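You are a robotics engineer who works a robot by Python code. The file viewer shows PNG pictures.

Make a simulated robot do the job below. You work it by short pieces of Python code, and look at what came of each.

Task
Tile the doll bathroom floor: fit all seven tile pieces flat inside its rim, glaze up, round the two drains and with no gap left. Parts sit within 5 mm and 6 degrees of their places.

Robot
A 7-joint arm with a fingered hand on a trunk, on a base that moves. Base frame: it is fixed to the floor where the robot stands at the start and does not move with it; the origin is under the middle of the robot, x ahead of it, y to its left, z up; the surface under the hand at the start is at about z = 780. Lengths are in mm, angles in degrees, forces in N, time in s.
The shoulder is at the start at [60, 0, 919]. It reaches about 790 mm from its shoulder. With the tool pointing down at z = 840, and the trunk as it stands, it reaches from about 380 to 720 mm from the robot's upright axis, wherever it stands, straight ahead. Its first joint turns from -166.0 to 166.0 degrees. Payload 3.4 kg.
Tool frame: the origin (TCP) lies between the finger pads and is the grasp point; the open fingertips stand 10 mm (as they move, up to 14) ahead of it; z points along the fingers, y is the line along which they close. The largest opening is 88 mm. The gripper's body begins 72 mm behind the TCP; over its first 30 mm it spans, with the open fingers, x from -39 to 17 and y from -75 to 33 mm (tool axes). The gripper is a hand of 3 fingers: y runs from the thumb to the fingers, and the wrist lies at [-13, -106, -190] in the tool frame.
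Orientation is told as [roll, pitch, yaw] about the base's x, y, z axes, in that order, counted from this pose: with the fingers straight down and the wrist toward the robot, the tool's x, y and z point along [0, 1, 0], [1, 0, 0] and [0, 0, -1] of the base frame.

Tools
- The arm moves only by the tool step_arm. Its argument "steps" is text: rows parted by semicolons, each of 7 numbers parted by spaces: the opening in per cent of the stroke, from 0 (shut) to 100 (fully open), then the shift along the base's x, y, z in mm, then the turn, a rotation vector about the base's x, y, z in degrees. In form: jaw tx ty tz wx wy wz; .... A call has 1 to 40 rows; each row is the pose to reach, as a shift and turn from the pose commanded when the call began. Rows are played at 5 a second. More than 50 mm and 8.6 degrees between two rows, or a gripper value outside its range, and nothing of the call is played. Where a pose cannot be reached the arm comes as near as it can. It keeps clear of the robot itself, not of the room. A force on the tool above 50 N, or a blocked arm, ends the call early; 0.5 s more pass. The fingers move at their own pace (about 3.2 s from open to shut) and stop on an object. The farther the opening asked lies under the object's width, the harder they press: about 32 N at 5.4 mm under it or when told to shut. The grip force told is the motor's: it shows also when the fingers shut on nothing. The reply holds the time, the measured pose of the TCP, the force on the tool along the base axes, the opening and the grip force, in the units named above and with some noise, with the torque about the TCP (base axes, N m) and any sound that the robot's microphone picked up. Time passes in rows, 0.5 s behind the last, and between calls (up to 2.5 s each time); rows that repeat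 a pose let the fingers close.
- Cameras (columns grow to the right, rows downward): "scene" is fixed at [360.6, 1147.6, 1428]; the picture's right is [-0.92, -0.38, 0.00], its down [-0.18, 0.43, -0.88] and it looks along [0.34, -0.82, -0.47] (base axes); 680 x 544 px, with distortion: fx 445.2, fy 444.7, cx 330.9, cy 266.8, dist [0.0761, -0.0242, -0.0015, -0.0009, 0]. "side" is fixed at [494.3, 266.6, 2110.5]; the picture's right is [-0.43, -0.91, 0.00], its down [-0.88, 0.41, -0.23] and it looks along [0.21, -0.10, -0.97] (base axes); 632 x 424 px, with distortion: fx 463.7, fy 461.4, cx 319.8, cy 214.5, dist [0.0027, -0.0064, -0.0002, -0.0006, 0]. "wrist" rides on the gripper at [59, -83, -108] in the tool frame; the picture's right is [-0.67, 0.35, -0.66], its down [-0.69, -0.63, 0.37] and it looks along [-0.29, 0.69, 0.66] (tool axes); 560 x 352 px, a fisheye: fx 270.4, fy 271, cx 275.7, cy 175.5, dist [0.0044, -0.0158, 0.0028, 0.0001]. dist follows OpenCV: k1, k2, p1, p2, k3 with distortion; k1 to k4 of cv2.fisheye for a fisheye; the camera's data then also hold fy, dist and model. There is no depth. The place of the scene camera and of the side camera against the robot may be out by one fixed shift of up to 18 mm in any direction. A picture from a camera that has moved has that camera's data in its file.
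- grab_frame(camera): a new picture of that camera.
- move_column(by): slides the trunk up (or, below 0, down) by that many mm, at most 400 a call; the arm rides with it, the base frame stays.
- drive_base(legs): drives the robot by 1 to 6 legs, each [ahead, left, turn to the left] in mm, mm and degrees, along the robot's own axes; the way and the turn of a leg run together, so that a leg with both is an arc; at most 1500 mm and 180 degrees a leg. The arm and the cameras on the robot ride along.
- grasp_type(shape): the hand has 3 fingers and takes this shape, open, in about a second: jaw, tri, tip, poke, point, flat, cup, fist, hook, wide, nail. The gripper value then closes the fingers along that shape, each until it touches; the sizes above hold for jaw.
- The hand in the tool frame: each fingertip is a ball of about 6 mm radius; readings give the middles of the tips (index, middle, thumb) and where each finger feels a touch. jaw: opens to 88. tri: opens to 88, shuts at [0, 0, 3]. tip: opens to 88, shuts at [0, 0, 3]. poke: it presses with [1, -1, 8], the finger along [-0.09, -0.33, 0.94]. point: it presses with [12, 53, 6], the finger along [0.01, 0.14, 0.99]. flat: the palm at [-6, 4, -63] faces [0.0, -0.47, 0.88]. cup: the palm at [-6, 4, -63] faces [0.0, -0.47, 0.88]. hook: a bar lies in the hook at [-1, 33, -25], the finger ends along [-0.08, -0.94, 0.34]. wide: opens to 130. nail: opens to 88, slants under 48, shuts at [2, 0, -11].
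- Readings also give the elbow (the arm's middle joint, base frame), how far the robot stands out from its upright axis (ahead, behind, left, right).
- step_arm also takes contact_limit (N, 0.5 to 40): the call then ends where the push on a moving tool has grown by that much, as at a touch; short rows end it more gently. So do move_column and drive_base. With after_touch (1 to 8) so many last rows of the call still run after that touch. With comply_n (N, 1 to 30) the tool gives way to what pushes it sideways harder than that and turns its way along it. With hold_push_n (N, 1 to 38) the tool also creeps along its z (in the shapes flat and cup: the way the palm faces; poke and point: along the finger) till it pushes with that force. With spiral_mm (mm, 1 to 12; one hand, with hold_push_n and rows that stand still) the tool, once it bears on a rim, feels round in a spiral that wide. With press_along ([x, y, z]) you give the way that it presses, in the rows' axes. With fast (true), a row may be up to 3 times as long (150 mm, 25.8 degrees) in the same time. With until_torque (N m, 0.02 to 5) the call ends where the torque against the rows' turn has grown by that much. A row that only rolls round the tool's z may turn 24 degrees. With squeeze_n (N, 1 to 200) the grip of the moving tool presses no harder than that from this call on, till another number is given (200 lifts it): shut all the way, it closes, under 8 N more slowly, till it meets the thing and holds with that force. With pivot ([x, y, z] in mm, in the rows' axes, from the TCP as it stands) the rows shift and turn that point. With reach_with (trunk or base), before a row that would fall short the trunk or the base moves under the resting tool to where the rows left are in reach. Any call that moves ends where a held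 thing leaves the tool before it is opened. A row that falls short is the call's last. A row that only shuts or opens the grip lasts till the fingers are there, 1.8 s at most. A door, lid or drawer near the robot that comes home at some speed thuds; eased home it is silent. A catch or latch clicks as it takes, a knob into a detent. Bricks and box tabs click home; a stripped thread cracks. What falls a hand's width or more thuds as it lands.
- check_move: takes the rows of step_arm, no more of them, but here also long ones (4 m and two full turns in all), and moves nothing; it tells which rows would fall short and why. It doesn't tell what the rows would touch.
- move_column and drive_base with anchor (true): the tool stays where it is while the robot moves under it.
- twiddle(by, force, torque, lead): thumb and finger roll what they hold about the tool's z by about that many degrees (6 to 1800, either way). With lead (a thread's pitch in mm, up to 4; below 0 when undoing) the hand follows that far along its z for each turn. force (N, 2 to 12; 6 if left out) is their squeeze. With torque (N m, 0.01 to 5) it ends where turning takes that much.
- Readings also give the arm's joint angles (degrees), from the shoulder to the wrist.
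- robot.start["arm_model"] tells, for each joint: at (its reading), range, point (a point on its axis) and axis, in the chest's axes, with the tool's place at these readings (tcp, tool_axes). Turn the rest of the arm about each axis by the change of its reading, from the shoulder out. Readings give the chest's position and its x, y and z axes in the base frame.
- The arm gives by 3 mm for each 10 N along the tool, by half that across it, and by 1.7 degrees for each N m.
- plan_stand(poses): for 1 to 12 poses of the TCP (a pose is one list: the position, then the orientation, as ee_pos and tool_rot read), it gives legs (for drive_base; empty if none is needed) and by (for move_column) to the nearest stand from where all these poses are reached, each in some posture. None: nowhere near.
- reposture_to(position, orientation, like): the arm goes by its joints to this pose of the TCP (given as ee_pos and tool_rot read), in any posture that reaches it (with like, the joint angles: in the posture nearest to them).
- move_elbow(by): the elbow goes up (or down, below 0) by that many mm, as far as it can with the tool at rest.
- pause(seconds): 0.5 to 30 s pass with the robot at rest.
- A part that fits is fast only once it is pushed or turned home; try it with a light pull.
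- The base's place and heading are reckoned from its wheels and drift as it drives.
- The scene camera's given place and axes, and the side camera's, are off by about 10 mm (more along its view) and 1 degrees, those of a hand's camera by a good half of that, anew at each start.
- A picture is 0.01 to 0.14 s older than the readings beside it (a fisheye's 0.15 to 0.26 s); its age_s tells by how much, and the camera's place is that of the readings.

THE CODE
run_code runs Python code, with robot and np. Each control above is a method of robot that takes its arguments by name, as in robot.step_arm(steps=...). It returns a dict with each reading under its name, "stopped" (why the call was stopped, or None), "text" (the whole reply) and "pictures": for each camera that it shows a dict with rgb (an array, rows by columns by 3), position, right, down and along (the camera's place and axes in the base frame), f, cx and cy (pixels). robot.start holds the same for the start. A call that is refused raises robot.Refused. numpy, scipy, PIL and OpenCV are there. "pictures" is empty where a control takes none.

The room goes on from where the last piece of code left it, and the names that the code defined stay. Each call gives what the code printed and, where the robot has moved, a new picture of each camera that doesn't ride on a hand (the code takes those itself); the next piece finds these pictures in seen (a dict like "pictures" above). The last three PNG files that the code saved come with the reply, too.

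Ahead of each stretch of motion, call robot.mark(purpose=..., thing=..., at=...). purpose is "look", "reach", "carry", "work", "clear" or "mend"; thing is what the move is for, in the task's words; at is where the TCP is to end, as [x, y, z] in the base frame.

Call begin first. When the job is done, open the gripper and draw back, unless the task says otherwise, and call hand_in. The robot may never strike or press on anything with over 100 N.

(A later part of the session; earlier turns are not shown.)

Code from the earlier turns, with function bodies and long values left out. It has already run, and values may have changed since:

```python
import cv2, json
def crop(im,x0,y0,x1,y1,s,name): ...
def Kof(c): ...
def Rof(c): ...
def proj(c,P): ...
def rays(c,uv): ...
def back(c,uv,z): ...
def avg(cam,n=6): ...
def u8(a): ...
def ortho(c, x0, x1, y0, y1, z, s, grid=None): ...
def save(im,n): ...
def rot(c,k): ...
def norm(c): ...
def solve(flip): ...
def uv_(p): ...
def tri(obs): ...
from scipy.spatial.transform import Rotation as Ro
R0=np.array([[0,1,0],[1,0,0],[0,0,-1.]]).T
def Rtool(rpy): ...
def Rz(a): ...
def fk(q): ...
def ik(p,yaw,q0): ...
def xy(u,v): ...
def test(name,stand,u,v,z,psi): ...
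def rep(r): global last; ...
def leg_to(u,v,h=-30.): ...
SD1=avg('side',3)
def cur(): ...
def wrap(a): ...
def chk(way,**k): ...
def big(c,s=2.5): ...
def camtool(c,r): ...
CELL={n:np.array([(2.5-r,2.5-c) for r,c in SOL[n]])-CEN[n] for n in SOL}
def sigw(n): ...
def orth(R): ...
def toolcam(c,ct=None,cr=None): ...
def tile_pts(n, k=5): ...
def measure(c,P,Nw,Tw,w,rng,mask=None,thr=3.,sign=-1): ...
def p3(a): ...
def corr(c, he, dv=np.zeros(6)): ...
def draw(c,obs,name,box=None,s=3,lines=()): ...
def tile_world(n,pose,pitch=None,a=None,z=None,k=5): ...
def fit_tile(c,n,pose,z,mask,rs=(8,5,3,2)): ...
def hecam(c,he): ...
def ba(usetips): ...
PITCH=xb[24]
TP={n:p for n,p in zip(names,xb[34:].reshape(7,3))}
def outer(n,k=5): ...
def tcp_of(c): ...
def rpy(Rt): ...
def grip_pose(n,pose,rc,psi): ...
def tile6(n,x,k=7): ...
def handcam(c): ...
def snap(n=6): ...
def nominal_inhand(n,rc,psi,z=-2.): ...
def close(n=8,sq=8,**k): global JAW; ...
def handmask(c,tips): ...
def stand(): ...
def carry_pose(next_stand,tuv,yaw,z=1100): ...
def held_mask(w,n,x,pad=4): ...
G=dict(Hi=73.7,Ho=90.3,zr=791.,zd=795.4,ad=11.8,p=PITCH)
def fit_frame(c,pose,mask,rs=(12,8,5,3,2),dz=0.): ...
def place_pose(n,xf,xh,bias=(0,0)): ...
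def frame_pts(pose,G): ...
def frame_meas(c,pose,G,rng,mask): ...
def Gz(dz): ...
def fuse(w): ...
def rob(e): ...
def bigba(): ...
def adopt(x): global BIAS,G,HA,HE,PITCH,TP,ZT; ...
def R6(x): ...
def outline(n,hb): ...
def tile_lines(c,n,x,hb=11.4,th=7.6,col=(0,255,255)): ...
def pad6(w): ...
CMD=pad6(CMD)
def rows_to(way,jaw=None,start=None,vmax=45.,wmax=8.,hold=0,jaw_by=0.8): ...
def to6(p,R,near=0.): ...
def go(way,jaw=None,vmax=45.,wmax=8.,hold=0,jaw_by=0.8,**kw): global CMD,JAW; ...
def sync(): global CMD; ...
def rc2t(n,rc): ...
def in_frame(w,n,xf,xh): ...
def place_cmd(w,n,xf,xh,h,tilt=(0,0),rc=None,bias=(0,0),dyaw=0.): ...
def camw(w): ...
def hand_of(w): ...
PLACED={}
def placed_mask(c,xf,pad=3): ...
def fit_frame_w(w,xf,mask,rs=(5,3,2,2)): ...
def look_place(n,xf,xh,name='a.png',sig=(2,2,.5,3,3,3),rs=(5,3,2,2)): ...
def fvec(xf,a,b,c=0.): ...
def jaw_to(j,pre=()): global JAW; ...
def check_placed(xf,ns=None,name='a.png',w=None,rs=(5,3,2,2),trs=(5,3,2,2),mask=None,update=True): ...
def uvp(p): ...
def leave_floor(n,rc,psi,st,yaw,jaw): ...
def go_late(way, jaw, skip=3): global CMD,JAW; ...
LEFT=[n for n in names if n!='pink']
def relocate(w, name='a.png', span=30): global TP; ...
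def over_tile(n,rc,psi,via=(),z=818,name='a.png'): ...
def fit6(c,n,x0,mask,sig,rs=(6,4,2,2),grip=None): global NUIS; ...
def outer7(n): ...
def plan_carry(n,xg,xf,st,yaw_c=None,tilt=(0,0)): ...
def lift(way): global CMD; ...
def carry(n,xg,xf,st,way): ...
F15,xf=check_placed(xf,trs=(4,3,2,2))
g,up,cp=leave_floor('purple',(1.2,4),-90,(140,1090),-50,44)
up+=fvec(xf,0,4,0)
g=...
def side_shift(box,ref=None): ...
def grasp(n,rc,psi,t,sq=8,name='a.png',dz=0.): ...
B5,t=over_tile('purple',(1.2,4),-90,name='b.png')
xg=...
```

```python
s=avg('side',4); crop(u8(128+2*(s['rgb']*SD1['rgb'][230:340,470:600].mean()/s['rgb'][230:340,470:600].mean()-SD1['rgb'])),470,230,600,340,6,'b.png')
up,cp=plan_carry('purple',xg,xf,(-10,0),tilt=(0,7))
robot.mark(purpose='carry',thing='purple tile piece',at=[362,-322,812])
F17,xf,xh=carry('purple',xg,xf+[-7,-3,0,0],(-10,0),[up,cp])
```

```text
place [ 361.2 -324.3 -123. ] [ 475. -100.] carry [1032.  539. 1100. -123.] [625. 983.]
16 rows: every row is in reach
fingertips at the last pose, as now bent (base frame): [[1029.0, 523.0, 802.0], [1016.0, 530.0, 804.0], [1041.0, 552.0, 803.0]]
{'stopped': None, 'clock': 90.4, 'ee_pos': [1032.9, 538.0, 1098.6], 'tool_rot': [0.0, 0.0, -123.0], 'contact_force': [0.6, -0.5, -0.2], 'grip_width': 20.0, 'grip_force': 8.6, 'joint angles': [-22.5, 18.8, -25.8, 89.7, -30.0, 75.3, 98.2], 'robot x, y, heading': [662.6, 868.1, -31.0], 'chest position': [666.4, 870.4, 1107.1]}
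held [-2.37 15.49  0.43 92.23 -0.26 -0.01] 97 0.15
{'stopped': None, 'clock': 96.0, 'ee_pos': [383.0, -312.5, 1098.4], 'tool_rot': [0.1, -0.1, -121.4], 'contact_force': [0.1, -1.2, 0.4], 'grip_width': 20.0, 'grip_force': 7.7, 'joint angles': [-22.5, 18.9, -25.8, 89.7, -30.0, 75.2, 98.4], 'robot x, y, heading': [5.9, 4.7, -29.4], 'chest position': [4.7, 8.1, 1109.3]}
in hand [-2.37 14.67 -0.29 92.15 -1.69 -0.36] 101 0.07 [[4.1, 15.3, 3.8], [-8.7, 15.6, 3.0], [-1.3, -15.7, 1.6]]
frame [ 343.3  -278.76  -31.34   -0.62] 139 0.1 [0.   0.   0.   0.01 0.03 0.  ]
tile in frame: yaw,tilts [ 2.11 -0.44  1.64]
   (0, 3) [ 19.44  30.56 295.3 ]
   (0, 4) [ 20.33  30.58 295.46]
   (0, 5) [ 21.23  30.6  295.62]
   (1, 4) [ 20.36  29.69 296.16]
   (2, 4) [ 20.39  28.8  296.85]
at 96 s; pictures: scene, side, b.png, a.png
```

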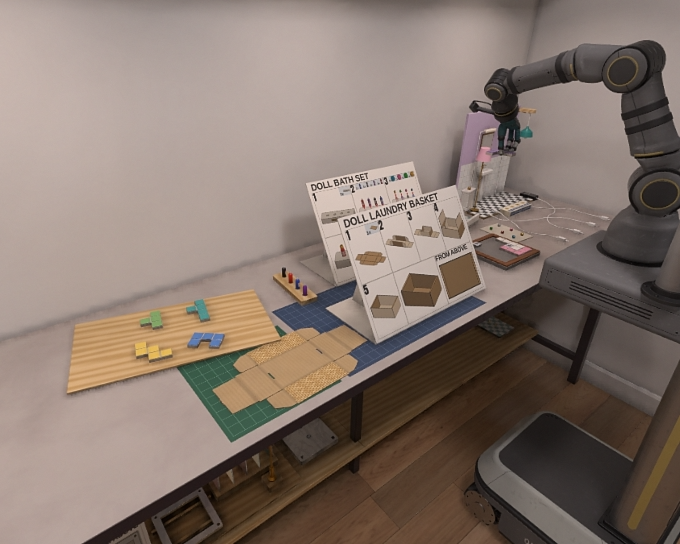

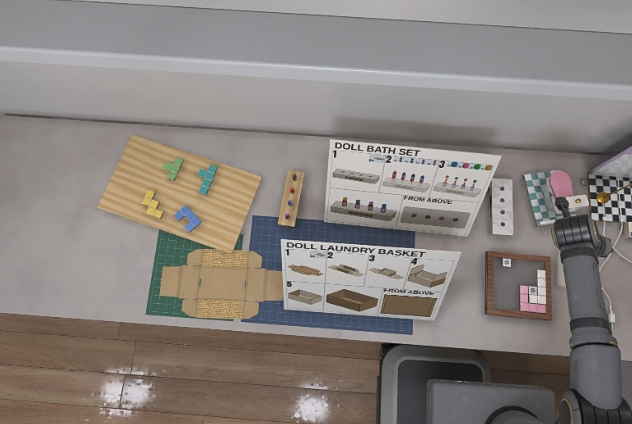

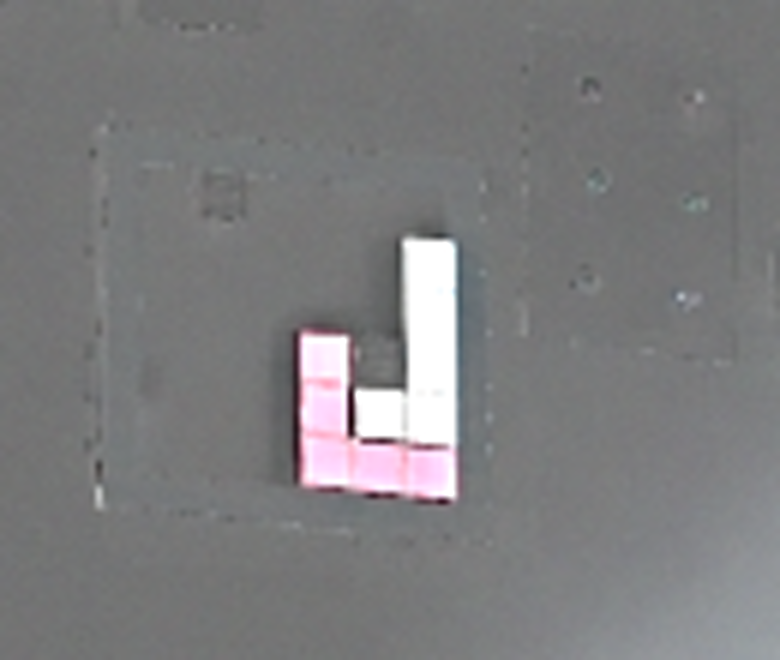

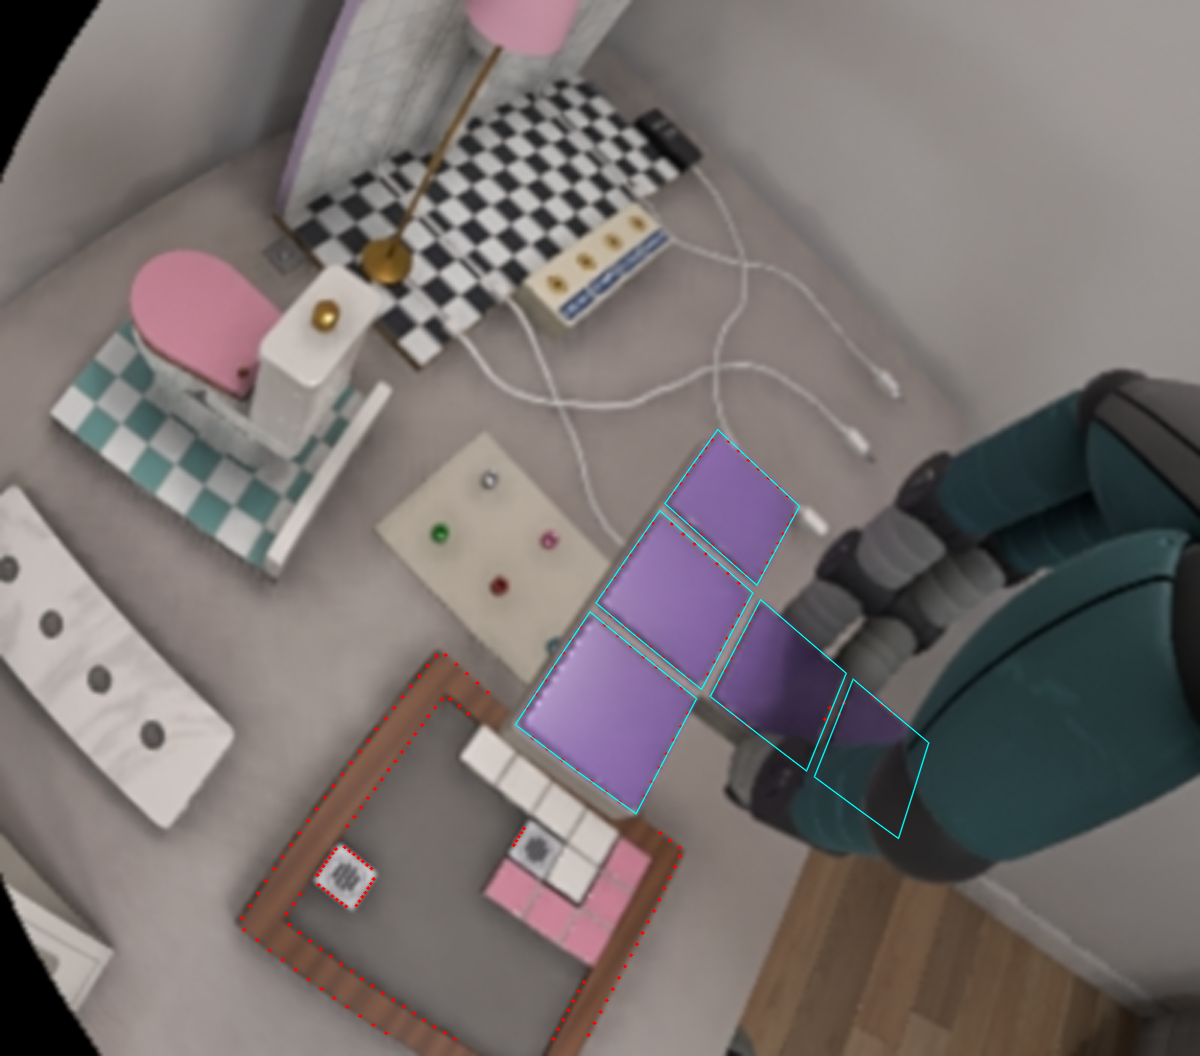

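```python
PLACED['white']=np.array([.5,-.6,.3]); PLACED['pink']=np.array([.4,.6,.3])
kw=dict(tilt=(0,10),rc=(-.48,4))
t=place_cmd(F17,'purple',xf,xh,9.,bias=(0,1.2),**kw)
go([t+[0,0,12,0,0,0],t],hold=1)
F18,xf,xh=look_place('purple',xf,xh,sig=(2,2,1,3,3,3))
_=check_placed(xf,w=F18,mask=F18['fm'],name='b.png',trs=(3,2,2),update=False)
```

```text
{'stopped': None, 'clock': 98.1, 'ee_pos': [351.4, -326.7, 817.4], 'tool_rot': [-8.4, 0.0, -123.5], 'contact_force': [-0.2, 0.7, -0.7], 'grip_width': 17.7, 'grip_force': 8.0, 'joint angles': [-15.7, 54.6, -22.7, 93.7, -24.5, 47.6, 110.4], 'robot x, y, heading': [6.0, 4.9, -29.4], 'chest position': [4.8, 7.8, 1109.3]}
cmd [ 352.25 -326.98  818.06 -123.55    4.67    6.93] touch [[5.4, 11.3, 3.8], [-10.2, 10.7, 2.4], [0.2, -11.6, 3.3]]
in hand [-2.24 14.75 -1.51 91.96 -3.28 -1.06] 100 0.11 [[4.9, 14.0, 2.9], [-8.7, 15.6, 3.0], [0.0, -16.5, 2.5]]
frame [ 343.17 -279.39  -31.17    1.29] 59 0.25 [ 0.    0.    0.   -0.09  0.1   0.  ]
tile in frame: yaw,tilts [-0.31 -0.7  11.8 ]
   (0, 3) [-1.04  1.47  7.21]
   (0, 4) [-1.13  1.48  7.53]
   (0, 5) [-1.23  1.48  7.85]
   (1, 4) [-0.62  1.64 12.47]
   (2, 4) [-0.11  1.8  17.4 ]
frame [ 343.17 -279.39  -31.17    1.29] 59 0.25
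   pink free [ 3.64  2.29 10.06] yaw -0.33 tilt [-0.04 -0.25] 90 0.15
   pink flat [0.55 0.97 7.3 ] yaw -0.11 tilt [-0.  0.] 91 0.34
   white free [ 0.57 -0.75  7.25] yaw -0.38 tilt [0.05 0.48] 8 0.01
   white flat [ 0.36 -0.66  7.3 ] yaw 0.07 tilt [-0.  0.] 8 0.02
at 98 s; pictures: scene, side, a.png, b.png
```

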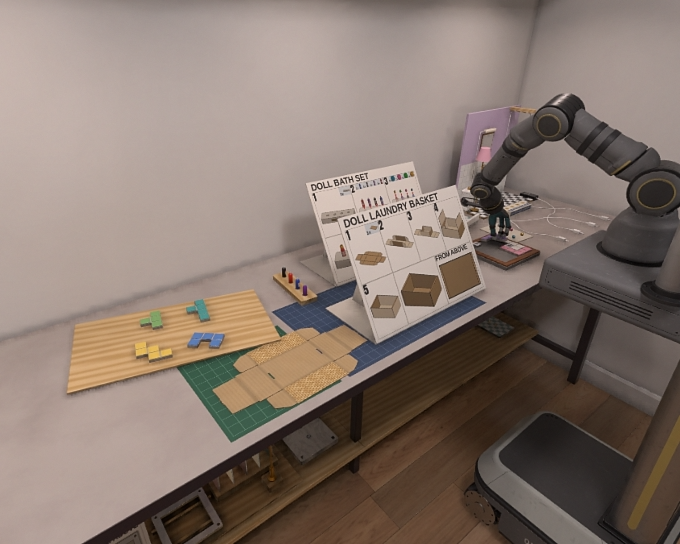

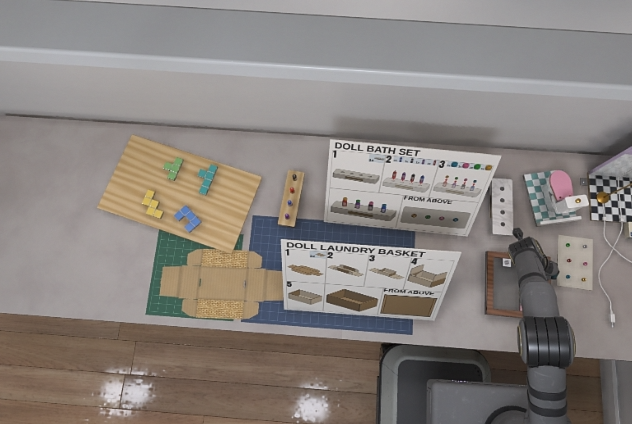

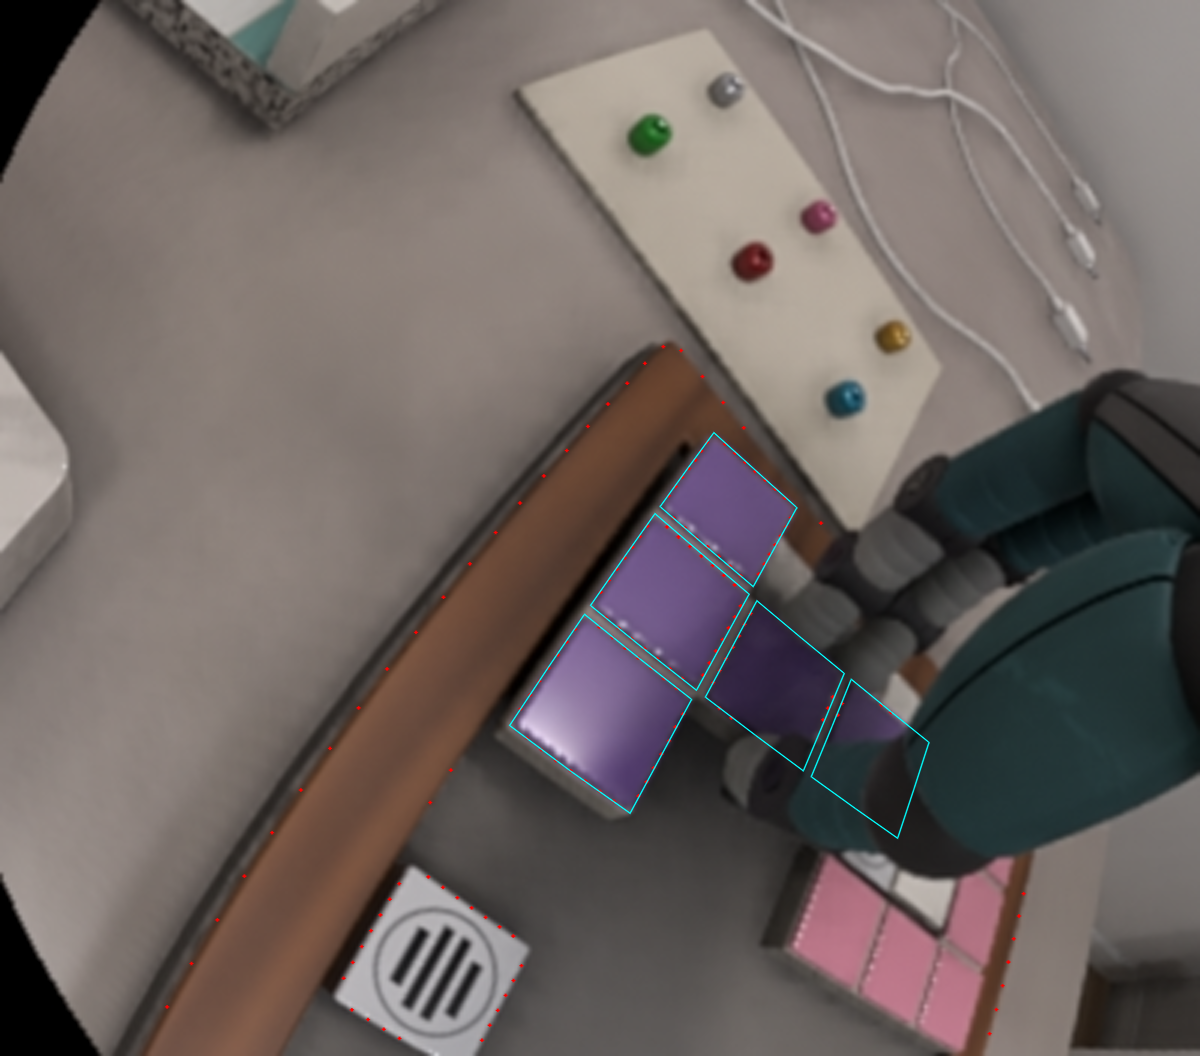

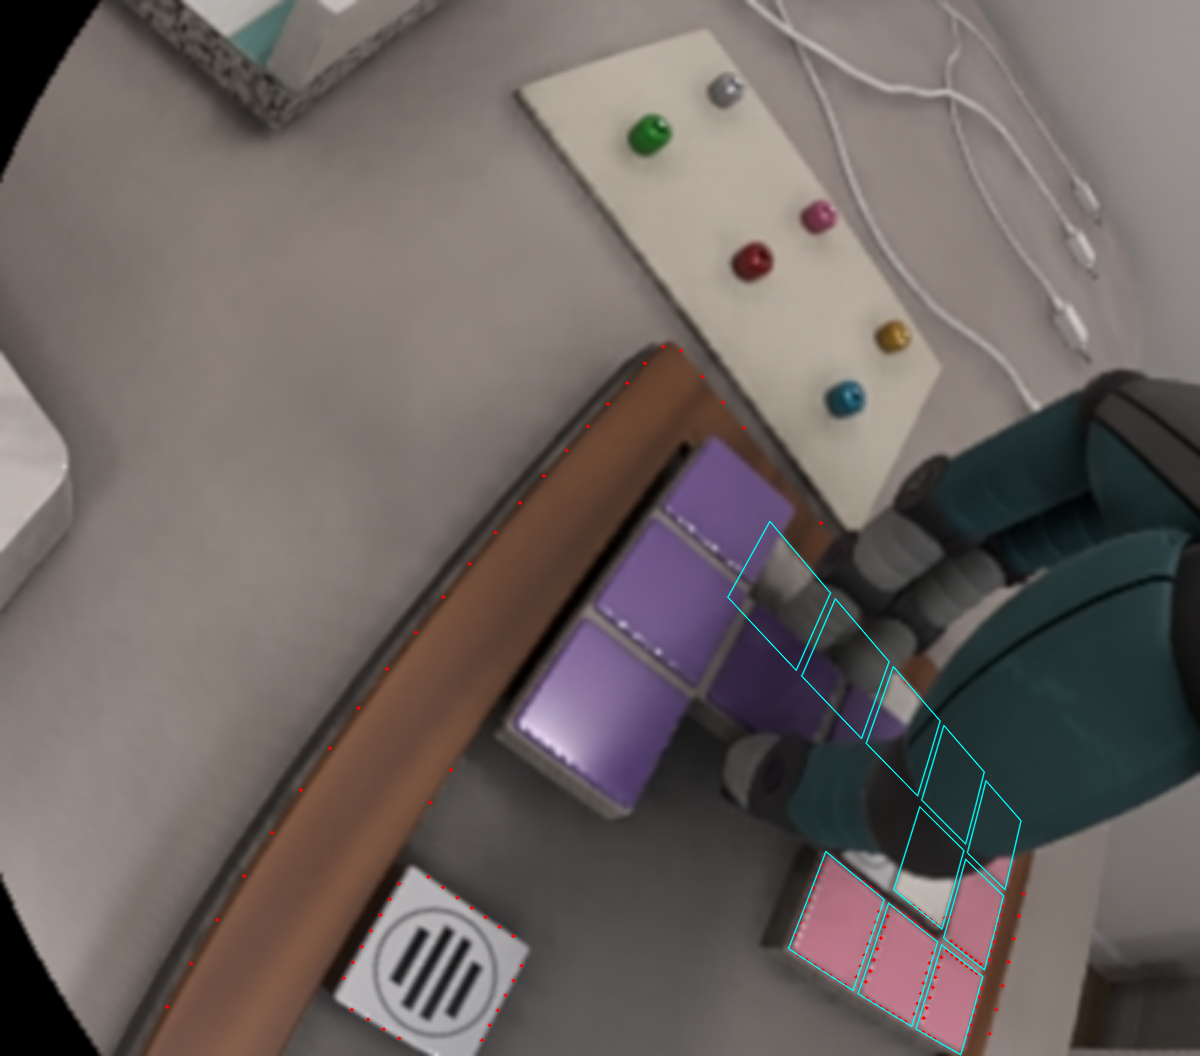

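```python
def held_mask(w,n,x,pad=2):
    m=w['mask'].copy(); c=handcam(w); R=R6(x); t=np.zeros_like(m)
    for cc in CELL[n]:
        P=np.array([[cc[0]*PITCH+a,cc[1]*PITCH+b,z] for a in (-11.7,0,11.7) for b in (-11.7,0,11.7) for z in (0,-7.8)])@R.T+x[:3]
        cv2.fillConvexPoly(t,cv2.convexHull(proj(c,P).round().astype(np.int32)),1)
    return m|cv2.dilate(t,cv2.getStructuringElement(cv2.MORPH_ELLIPSE,(2*pad+1,2*pad+1)))
go([CMD+fvec(xf,1.1,-.2,-.5),CMD+fvec(xf,1.1,-.6,-3.)],vmax=1.3,hold=1)
F19,xf,xh=look_place('purple',xf,xh,sig=(2,2,1,3,3,3),rs=(3,2,2))
crop(u8(F19['rgb']),140,110,320,290,6,'b.png')
```

```text
{'stopped': None, 'clock': 99.4, 'ee_pos': [351.7, -329.7, 816.1], 'tool_rot': [-8.4, 0.0, -123.5], 'contact_force': [0.4, 0.9, -1.0], 'grip_width': 17.7, 'grip_force': 8.0, 'joint angles': [-15.5, 55.0, -22.7, 93.4, -24.5, 47.4, 110.2], 'robot x, y, heading': [6.0, 4.9, -29.4], 'chest position': [4.9, 7.8, 1109.3]}
cmd [ 352.88 -328.07  815.06 -123.55    4.67    6.93] touch [[4.7, 11.0, 3.4], [-8.9, 10.7, 2.8], [-0.1, -11.6, 2.6]]
in hand [-1.93 14.93 -1.31 92.44 -1.89 -0.53] 99 0.1 [[4.3, 15.3, 3.5], [-9.3, 15.9, 2.8], [0.2, -15.9, 2.4]]
frame [ 342.93 -280.74  -31.18    1.05] 61 0.28 [ 0.    0.    0.   -0.12  0.09  0.  ]
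tile in frame: yaw,tilts [ 0.2  -0.24 10.32]
   (0, 3) [0.91 0.38 5.76]
   (0, 4) [1.   0.38 5.85]
   (0, 5) [1.09 0.38 5.93]
   (1, 4) [ 1.39  0.3  10.17]
   (2, 4) [ 1.78  0.23 14.49]
at 99 s; pictures: scene, side, a.png, b.png
```

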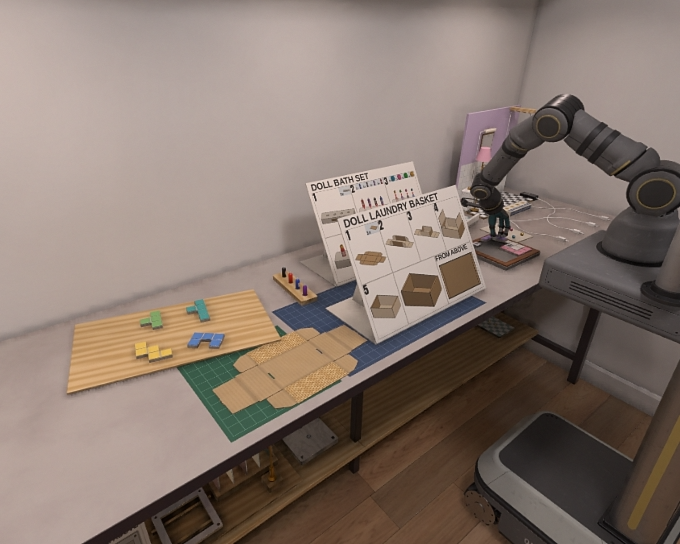

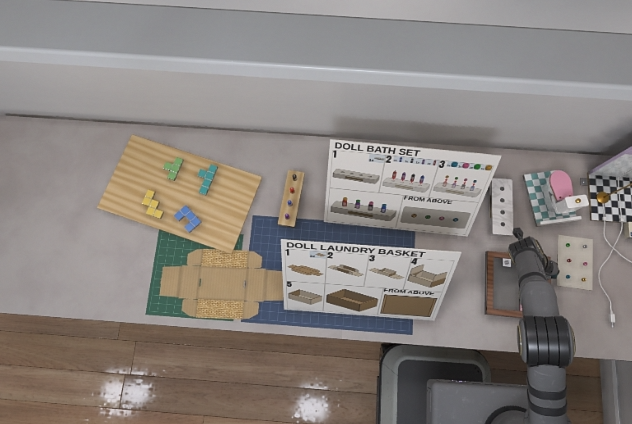

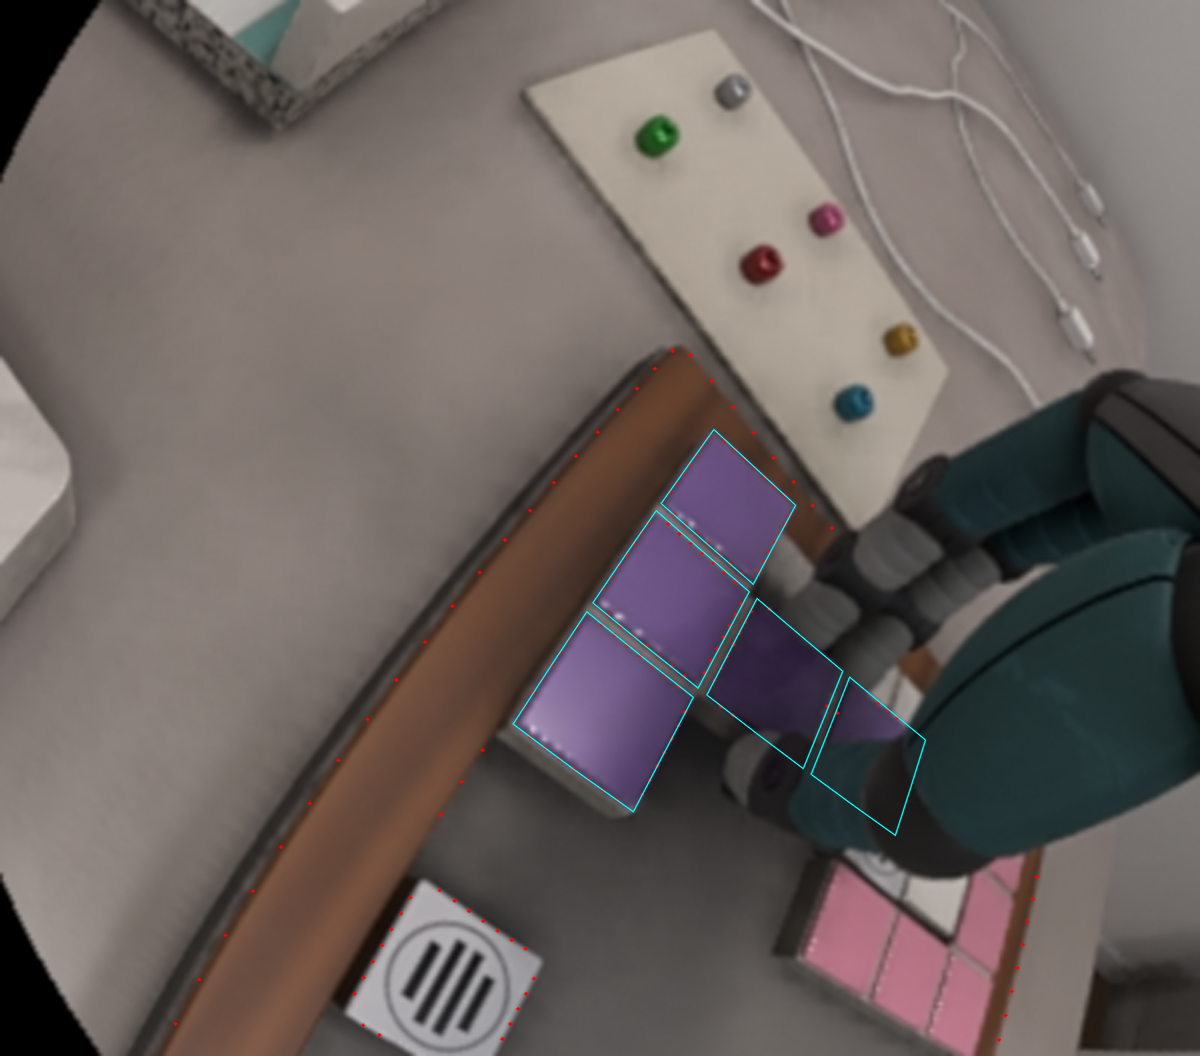

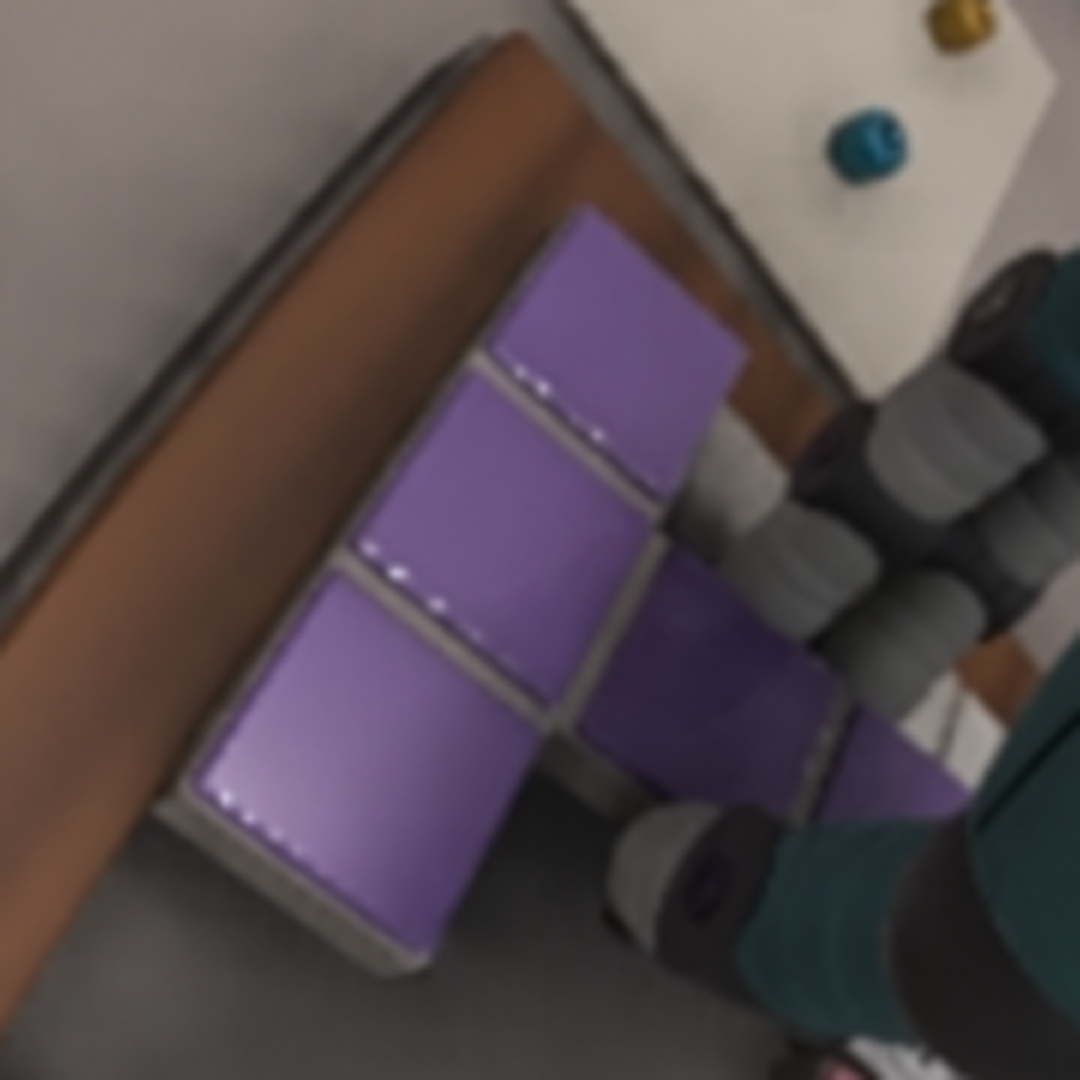

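```python
go([CMD+fvec(xf,-.8,0.1,-.8)],vmax=1.3,hold=2)
F20,xf,xh=look_place('purple',xf,xh,sig=(2,2,1,3,3,3),rs=(3,2,2))
crop(u8(F20['rgb']),140,110,320,290,6,'b.png')
```

```text
{'stopped': None, 'clock': 100.5, 'ee_pos': [351.7, -328.2, 815.3], 'tool_rot': [-8.4, 0.0, -123.4], 'contact_force': [0.4, 1.0, 0.1], 'grip_width': 17.7, 'grip_force': 7.3, 'joint angles': [-15.6, 55.1, -22.8, 93.5, -24.5, 47.3, 110.3], 'robot x, y, heading': [6.0, 4.9, -29.4], 'chest position': [4.9, 7.8, 1109.3]}
cmd [ 352.25 -327.57  814.26 -123.55    4.67    6.93] touch [[4.8, 10.5, 3.4], [-8.7, 10.5, 3.1], [0.2, -11.8, 3.1]]
in hand [-1.9  14.94 -1.54 92.59 -2.35 -0.41] 99 0.1 [[4.3, 15.3, 3.5], [-9.3, 15.9, 2.8], [0.2, -15.9, 2.4]]
frame [ 343.8  -279.63  -31.14    1.59] 61 0.24 [ 0.    0.    0.   -0.13  0.07  0.  ]
tile in frame: yaw,tilts [ 0.37 -0.12 10.79]
   (0, 3) [-0.55 -0.06  5.05]
   (0, 4) [-0.39 -0.06  5.07]
   (0, 5) [-0.23 -0.06  5.09]
   (1, 4) [ 0.04 -0.21  9.59]
   (2, 4) [ 0.46 -0.36 14.11]
at 101 s; pictures: scene, side, a.png, b.png
```

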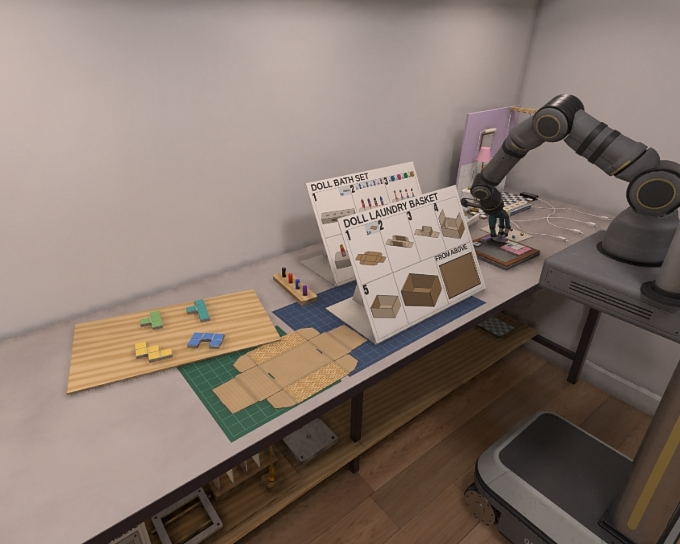

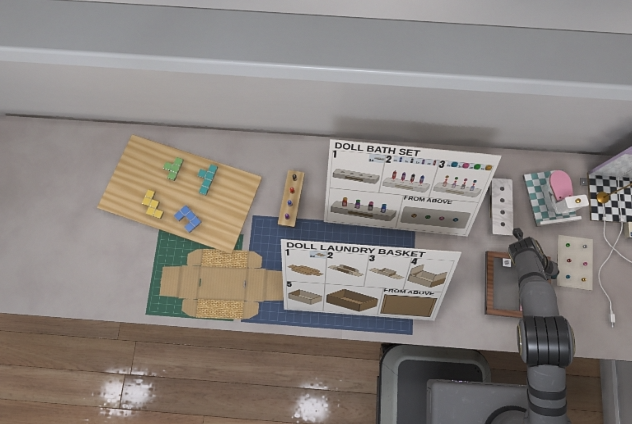

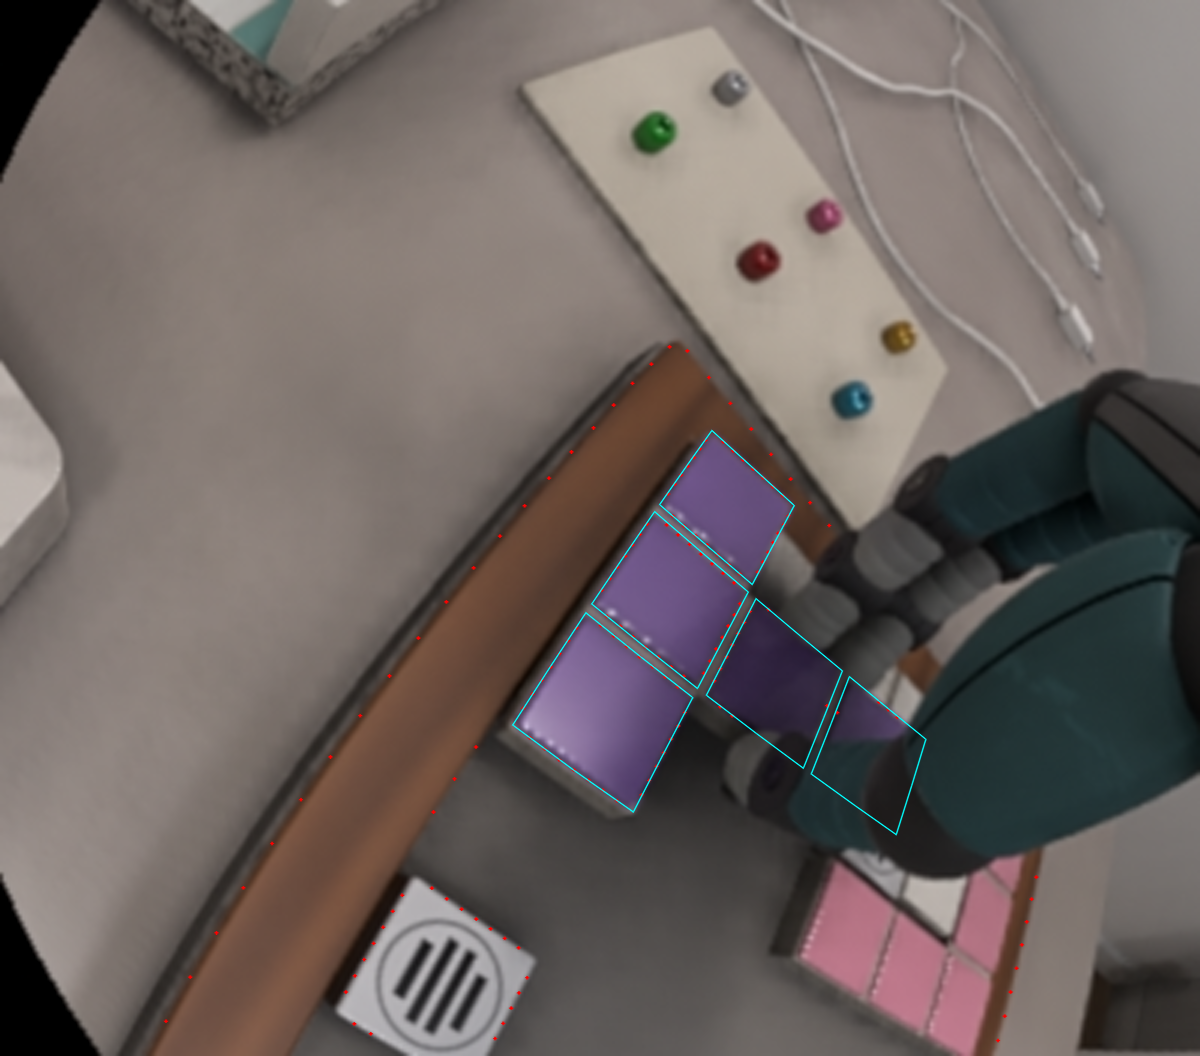

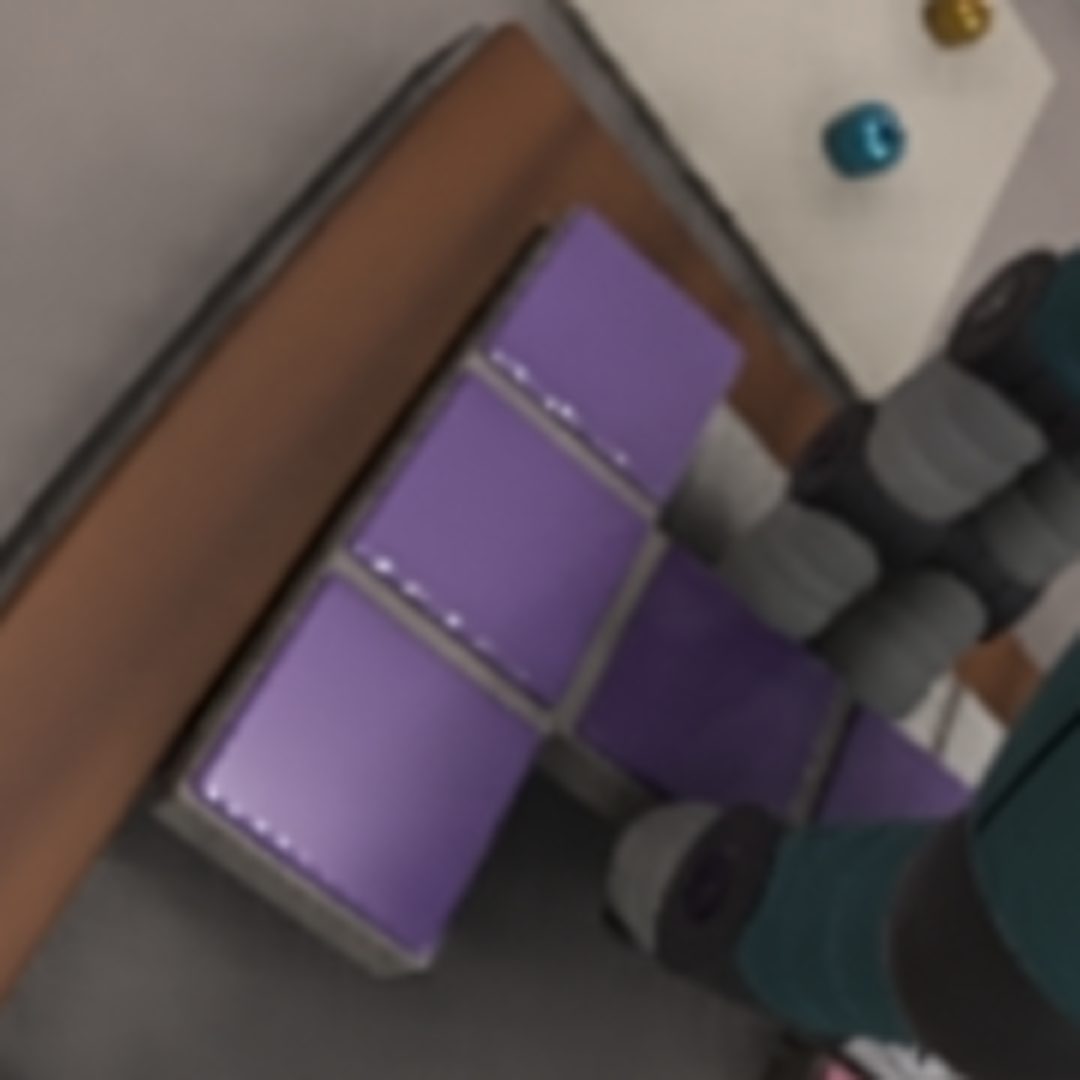

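```python
t=CMD+fvec(xf,.25,.7,-.7); t[3]-=.3
go([t],vmax=1.5)
robot.mark(purpose='clear',thing='purple tile piece',at=[353,-327,845])
jaw_to(35,pre=(22,27))
PLACED['purple']=np.zeros(3)
F21,xf=check_placed(xf,trs=(4,3,2,2),ns=['purple'])
crop(u8(F21['rgb']),140,110,320,290,6,'b.png')
```

```text
{'stopped': None, 'clock': 101.2, 'ee_pos': [352.6, -327.1, 814.3], 'tool_rot': [-8.5, -0.1, -123.9], 'contact_force': [0.1, -0.1, 2.0], 'grip_width': 17.7, 'grip_force': 8.2, 'joint angles': [-15.6, 55.4, -22.7, 93.1, -24.2, 47.6, 110.6], 'robot x, y, heading': [6.0, 4.9, -29.4], 'chest position': [4.8, 7.8, 1109.4]}
cmd [ 352.82 -327.1   813.56 -123.85    4.67    6.93] touch [[6.5, 12.1, 5.0], [-9.4, 10.7, 2.7], [0.3, -13.0, 3.0]]
{'stopped': None, 'clock': 102.6, 'ee_pos': [352.7, -326.9, 814.4], 'tool_rot': [-8.5, 0.0, -124.0], 'contact_force': [0.1, -0.6, -0.1], 'grip_width': 29.7, 'grip_force': 0.1, 'joint angles': [-15.6, 55.4, -22.7, 93.1, -24.2, 47.7, 110.7], 'robot x, y, heading': [6.0, 4.9, -29.4], 'chest position': [4.8, 7.8, 1109.3]}
[[4.7, 22.3, 4.2], [-9.8, 21.1, 2.8], [-0.5, -22.4, 2.9]] None
frame [ 344.48 -279.3   -31.2     0.76] 60 0.27
   purple free [-0.5   1.29  6.51] yaw -0.18 tilt [-0.85  0.06] 118 0.14
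   purple flat [-0.15  1.8   7.3 ] yaw -0.39 tilt [-0.  0.] 118 0.19
at 103 s; pictures: scene, side, a.png, b.png
```

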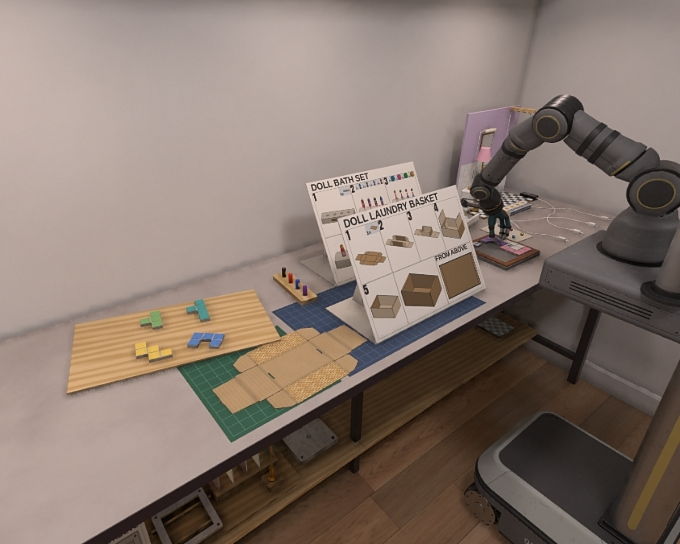

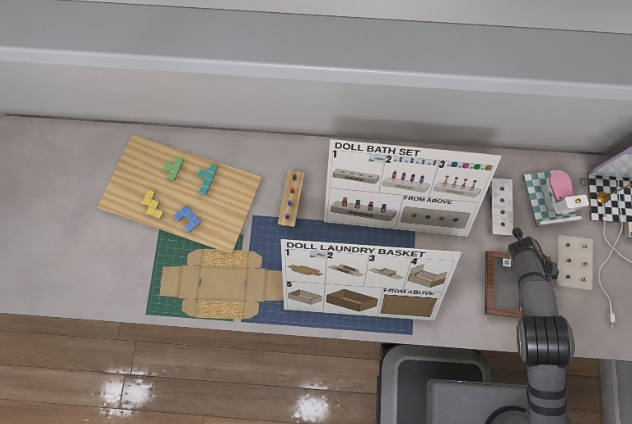

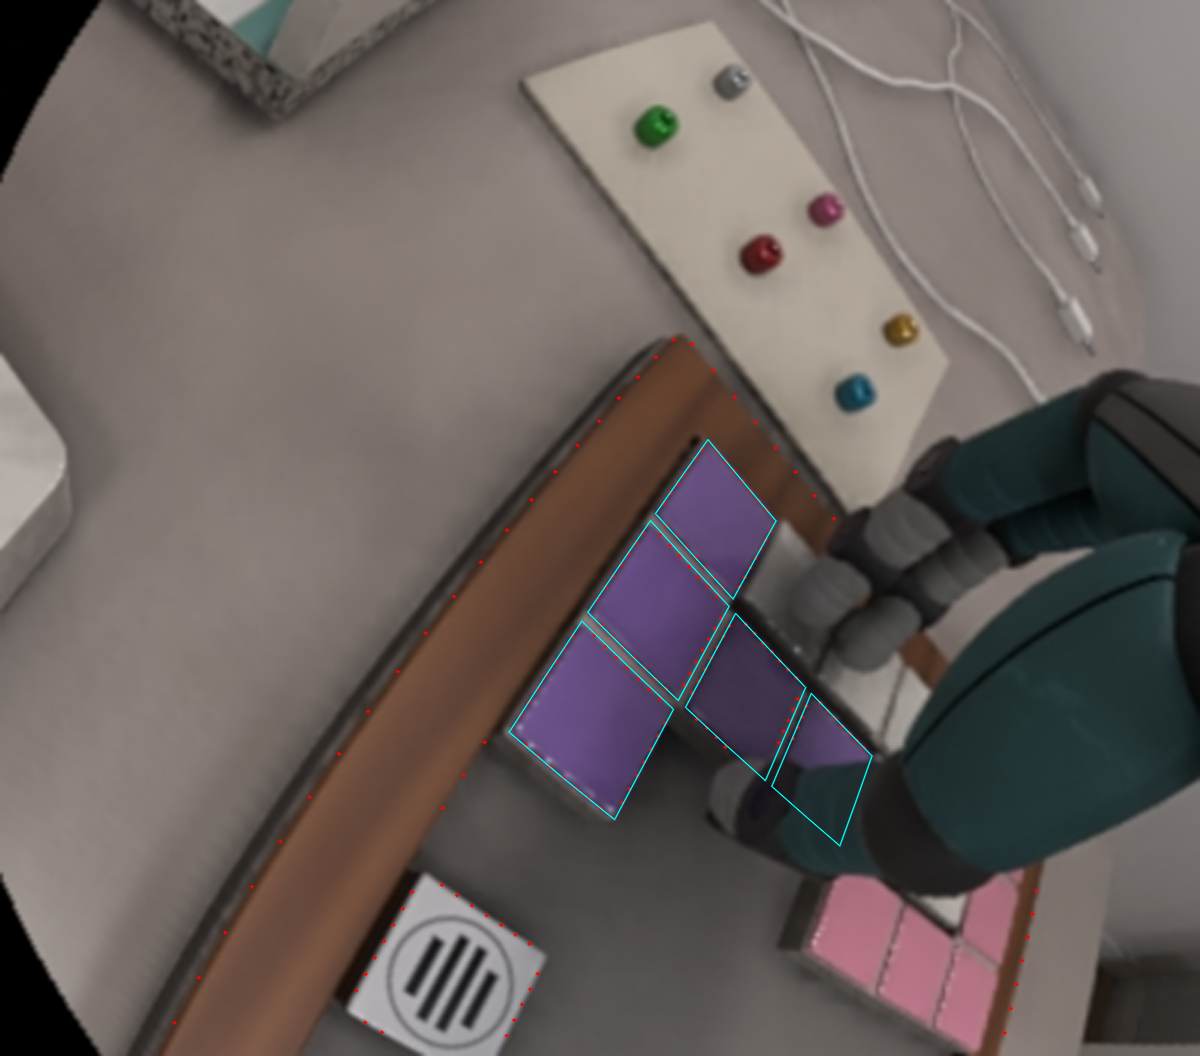

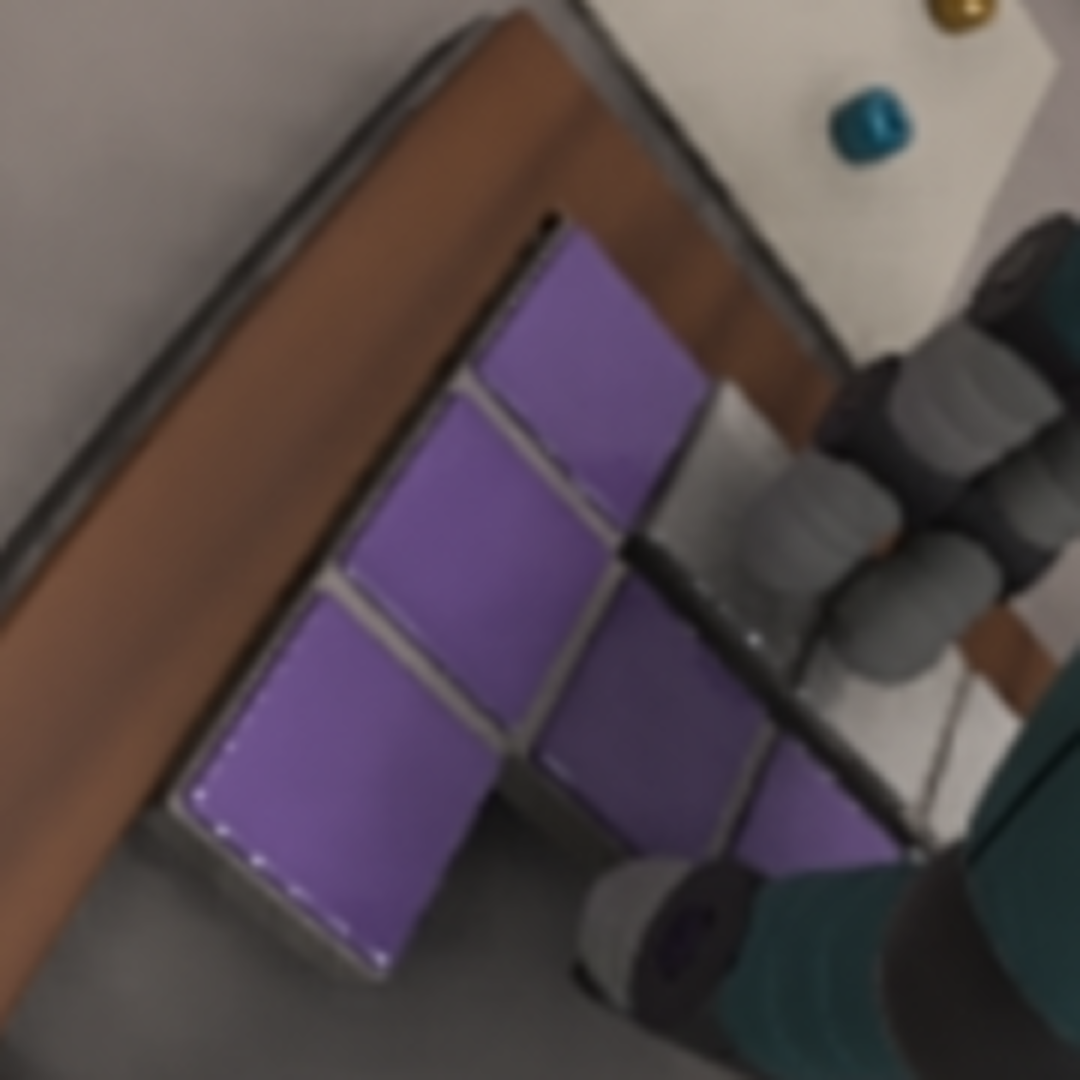

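```python
def frot(c,xf,rv):
    return to6(c[:3],Ro.from_rotvec(Rz(xf[2])@np.array(rv,float),degrees=True).as_matrix()@R6(c),c[3])
def tips_in_frame(w,xf,c=None):
    # fingertip ball centres in floor-frame coordinates (height over the floor), for the pose c commanded relative to picture w
    p,Rh=hand_of(w)
    if c is not None: p=p+c[:3]-w['cmd'][:3]; Rh=R6(c)@R6(w['cmd']).T@Rh
    T=(np.array(w['tips'])@R0.T+[-1.,.8,1.6])@Rh.T+p
    return ((T-[xf[0],xf[1],G['zf']+xf[3]])@Rz(xf[2])).round(1)
a=frot(CMD,xf,(-10,-2,0))+fvec(xf,0,0,-3); b=a+fvec(xf,0.3,-6.2,0)
for c in (None,a,b): print(tips_in_frame(F21,xf,c).tolist())
print('stem face',-1.5*PITCH+11.5+1.5)
```

```text
[[36.5, -57.8, 14.3], [22.5, -55.9, 17.8], [33.7, -12.9, 16.2]]
[[36.6, -58.1, 15.2], [22.4, -55.6, 17.9], [33.8, -13.5, 9.2]]
[[36.9, -64.3, 15.2], [22.7, -61.8, 17.9], [34.1, -19.7, 9.2]]
stem face -23.215983529169264
at 103 s; pictures: none, as the robot has not moved
```

```python
a=frot(CMD,xf,(-11.5,-2,0))+fvec(xf,0,0,-3.7); b=a+fvec(xf,0.3,-6.2,0)
robot.mark(purpose='work',thing='purple tile piece',at=b[:3].round().tolist())
go([a,b],vmax=2.5,wmax=5,hold=1)
F22,xf=check_placed(xf,trs=(4,3,2,2),ns=['purple']); print(tips_in_frame(F22,xf))
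crop(u8(F22['rgb']),140,110,320,290,6,'b.png')
```

```text
{'stopped': None, 'clock': 104.4, 'ee_pos': [348.3, -333.0, 810.1], 'tool_rot': [-5.9, -11.2, -124.1], 'contact_force': [-0.1, 0.4, 0.5], 'grip_width': 29.9, 'grip_force': 0.1, 'joint angles': [-24.2, 61.5, -28.4, 92.4, -28.3, 49.4, 121.7], 'robot x, y, heading': [6.0, 4.9, -29.4], 'chest position': [4.9, 8.0, 1109.3]}
cmd [ 349.87 -332.55  809.86 -124.68   -6.12   11.19] touch [None, None, [1.3, -16.8, 3.5]]
frame [ 343.06 -279.6   -31.03    0.93] 49 0.19
   purple free [-0.11 -0.58  7.48] yaw 1.12 tilt [-0.43 -0.19] 109 0.1
   purple flat [-0.18 -0.6   7.3 ] yaw 0.95 tilt [-0.  0.] 109 0.17
[[ 36.9 -64.1  15.1]
 [ 22.3 -61.4  17.6]
 [ 35.  -19.1   8. ]]
at 104 s; pictures: scene, side, a.png, b.png
```

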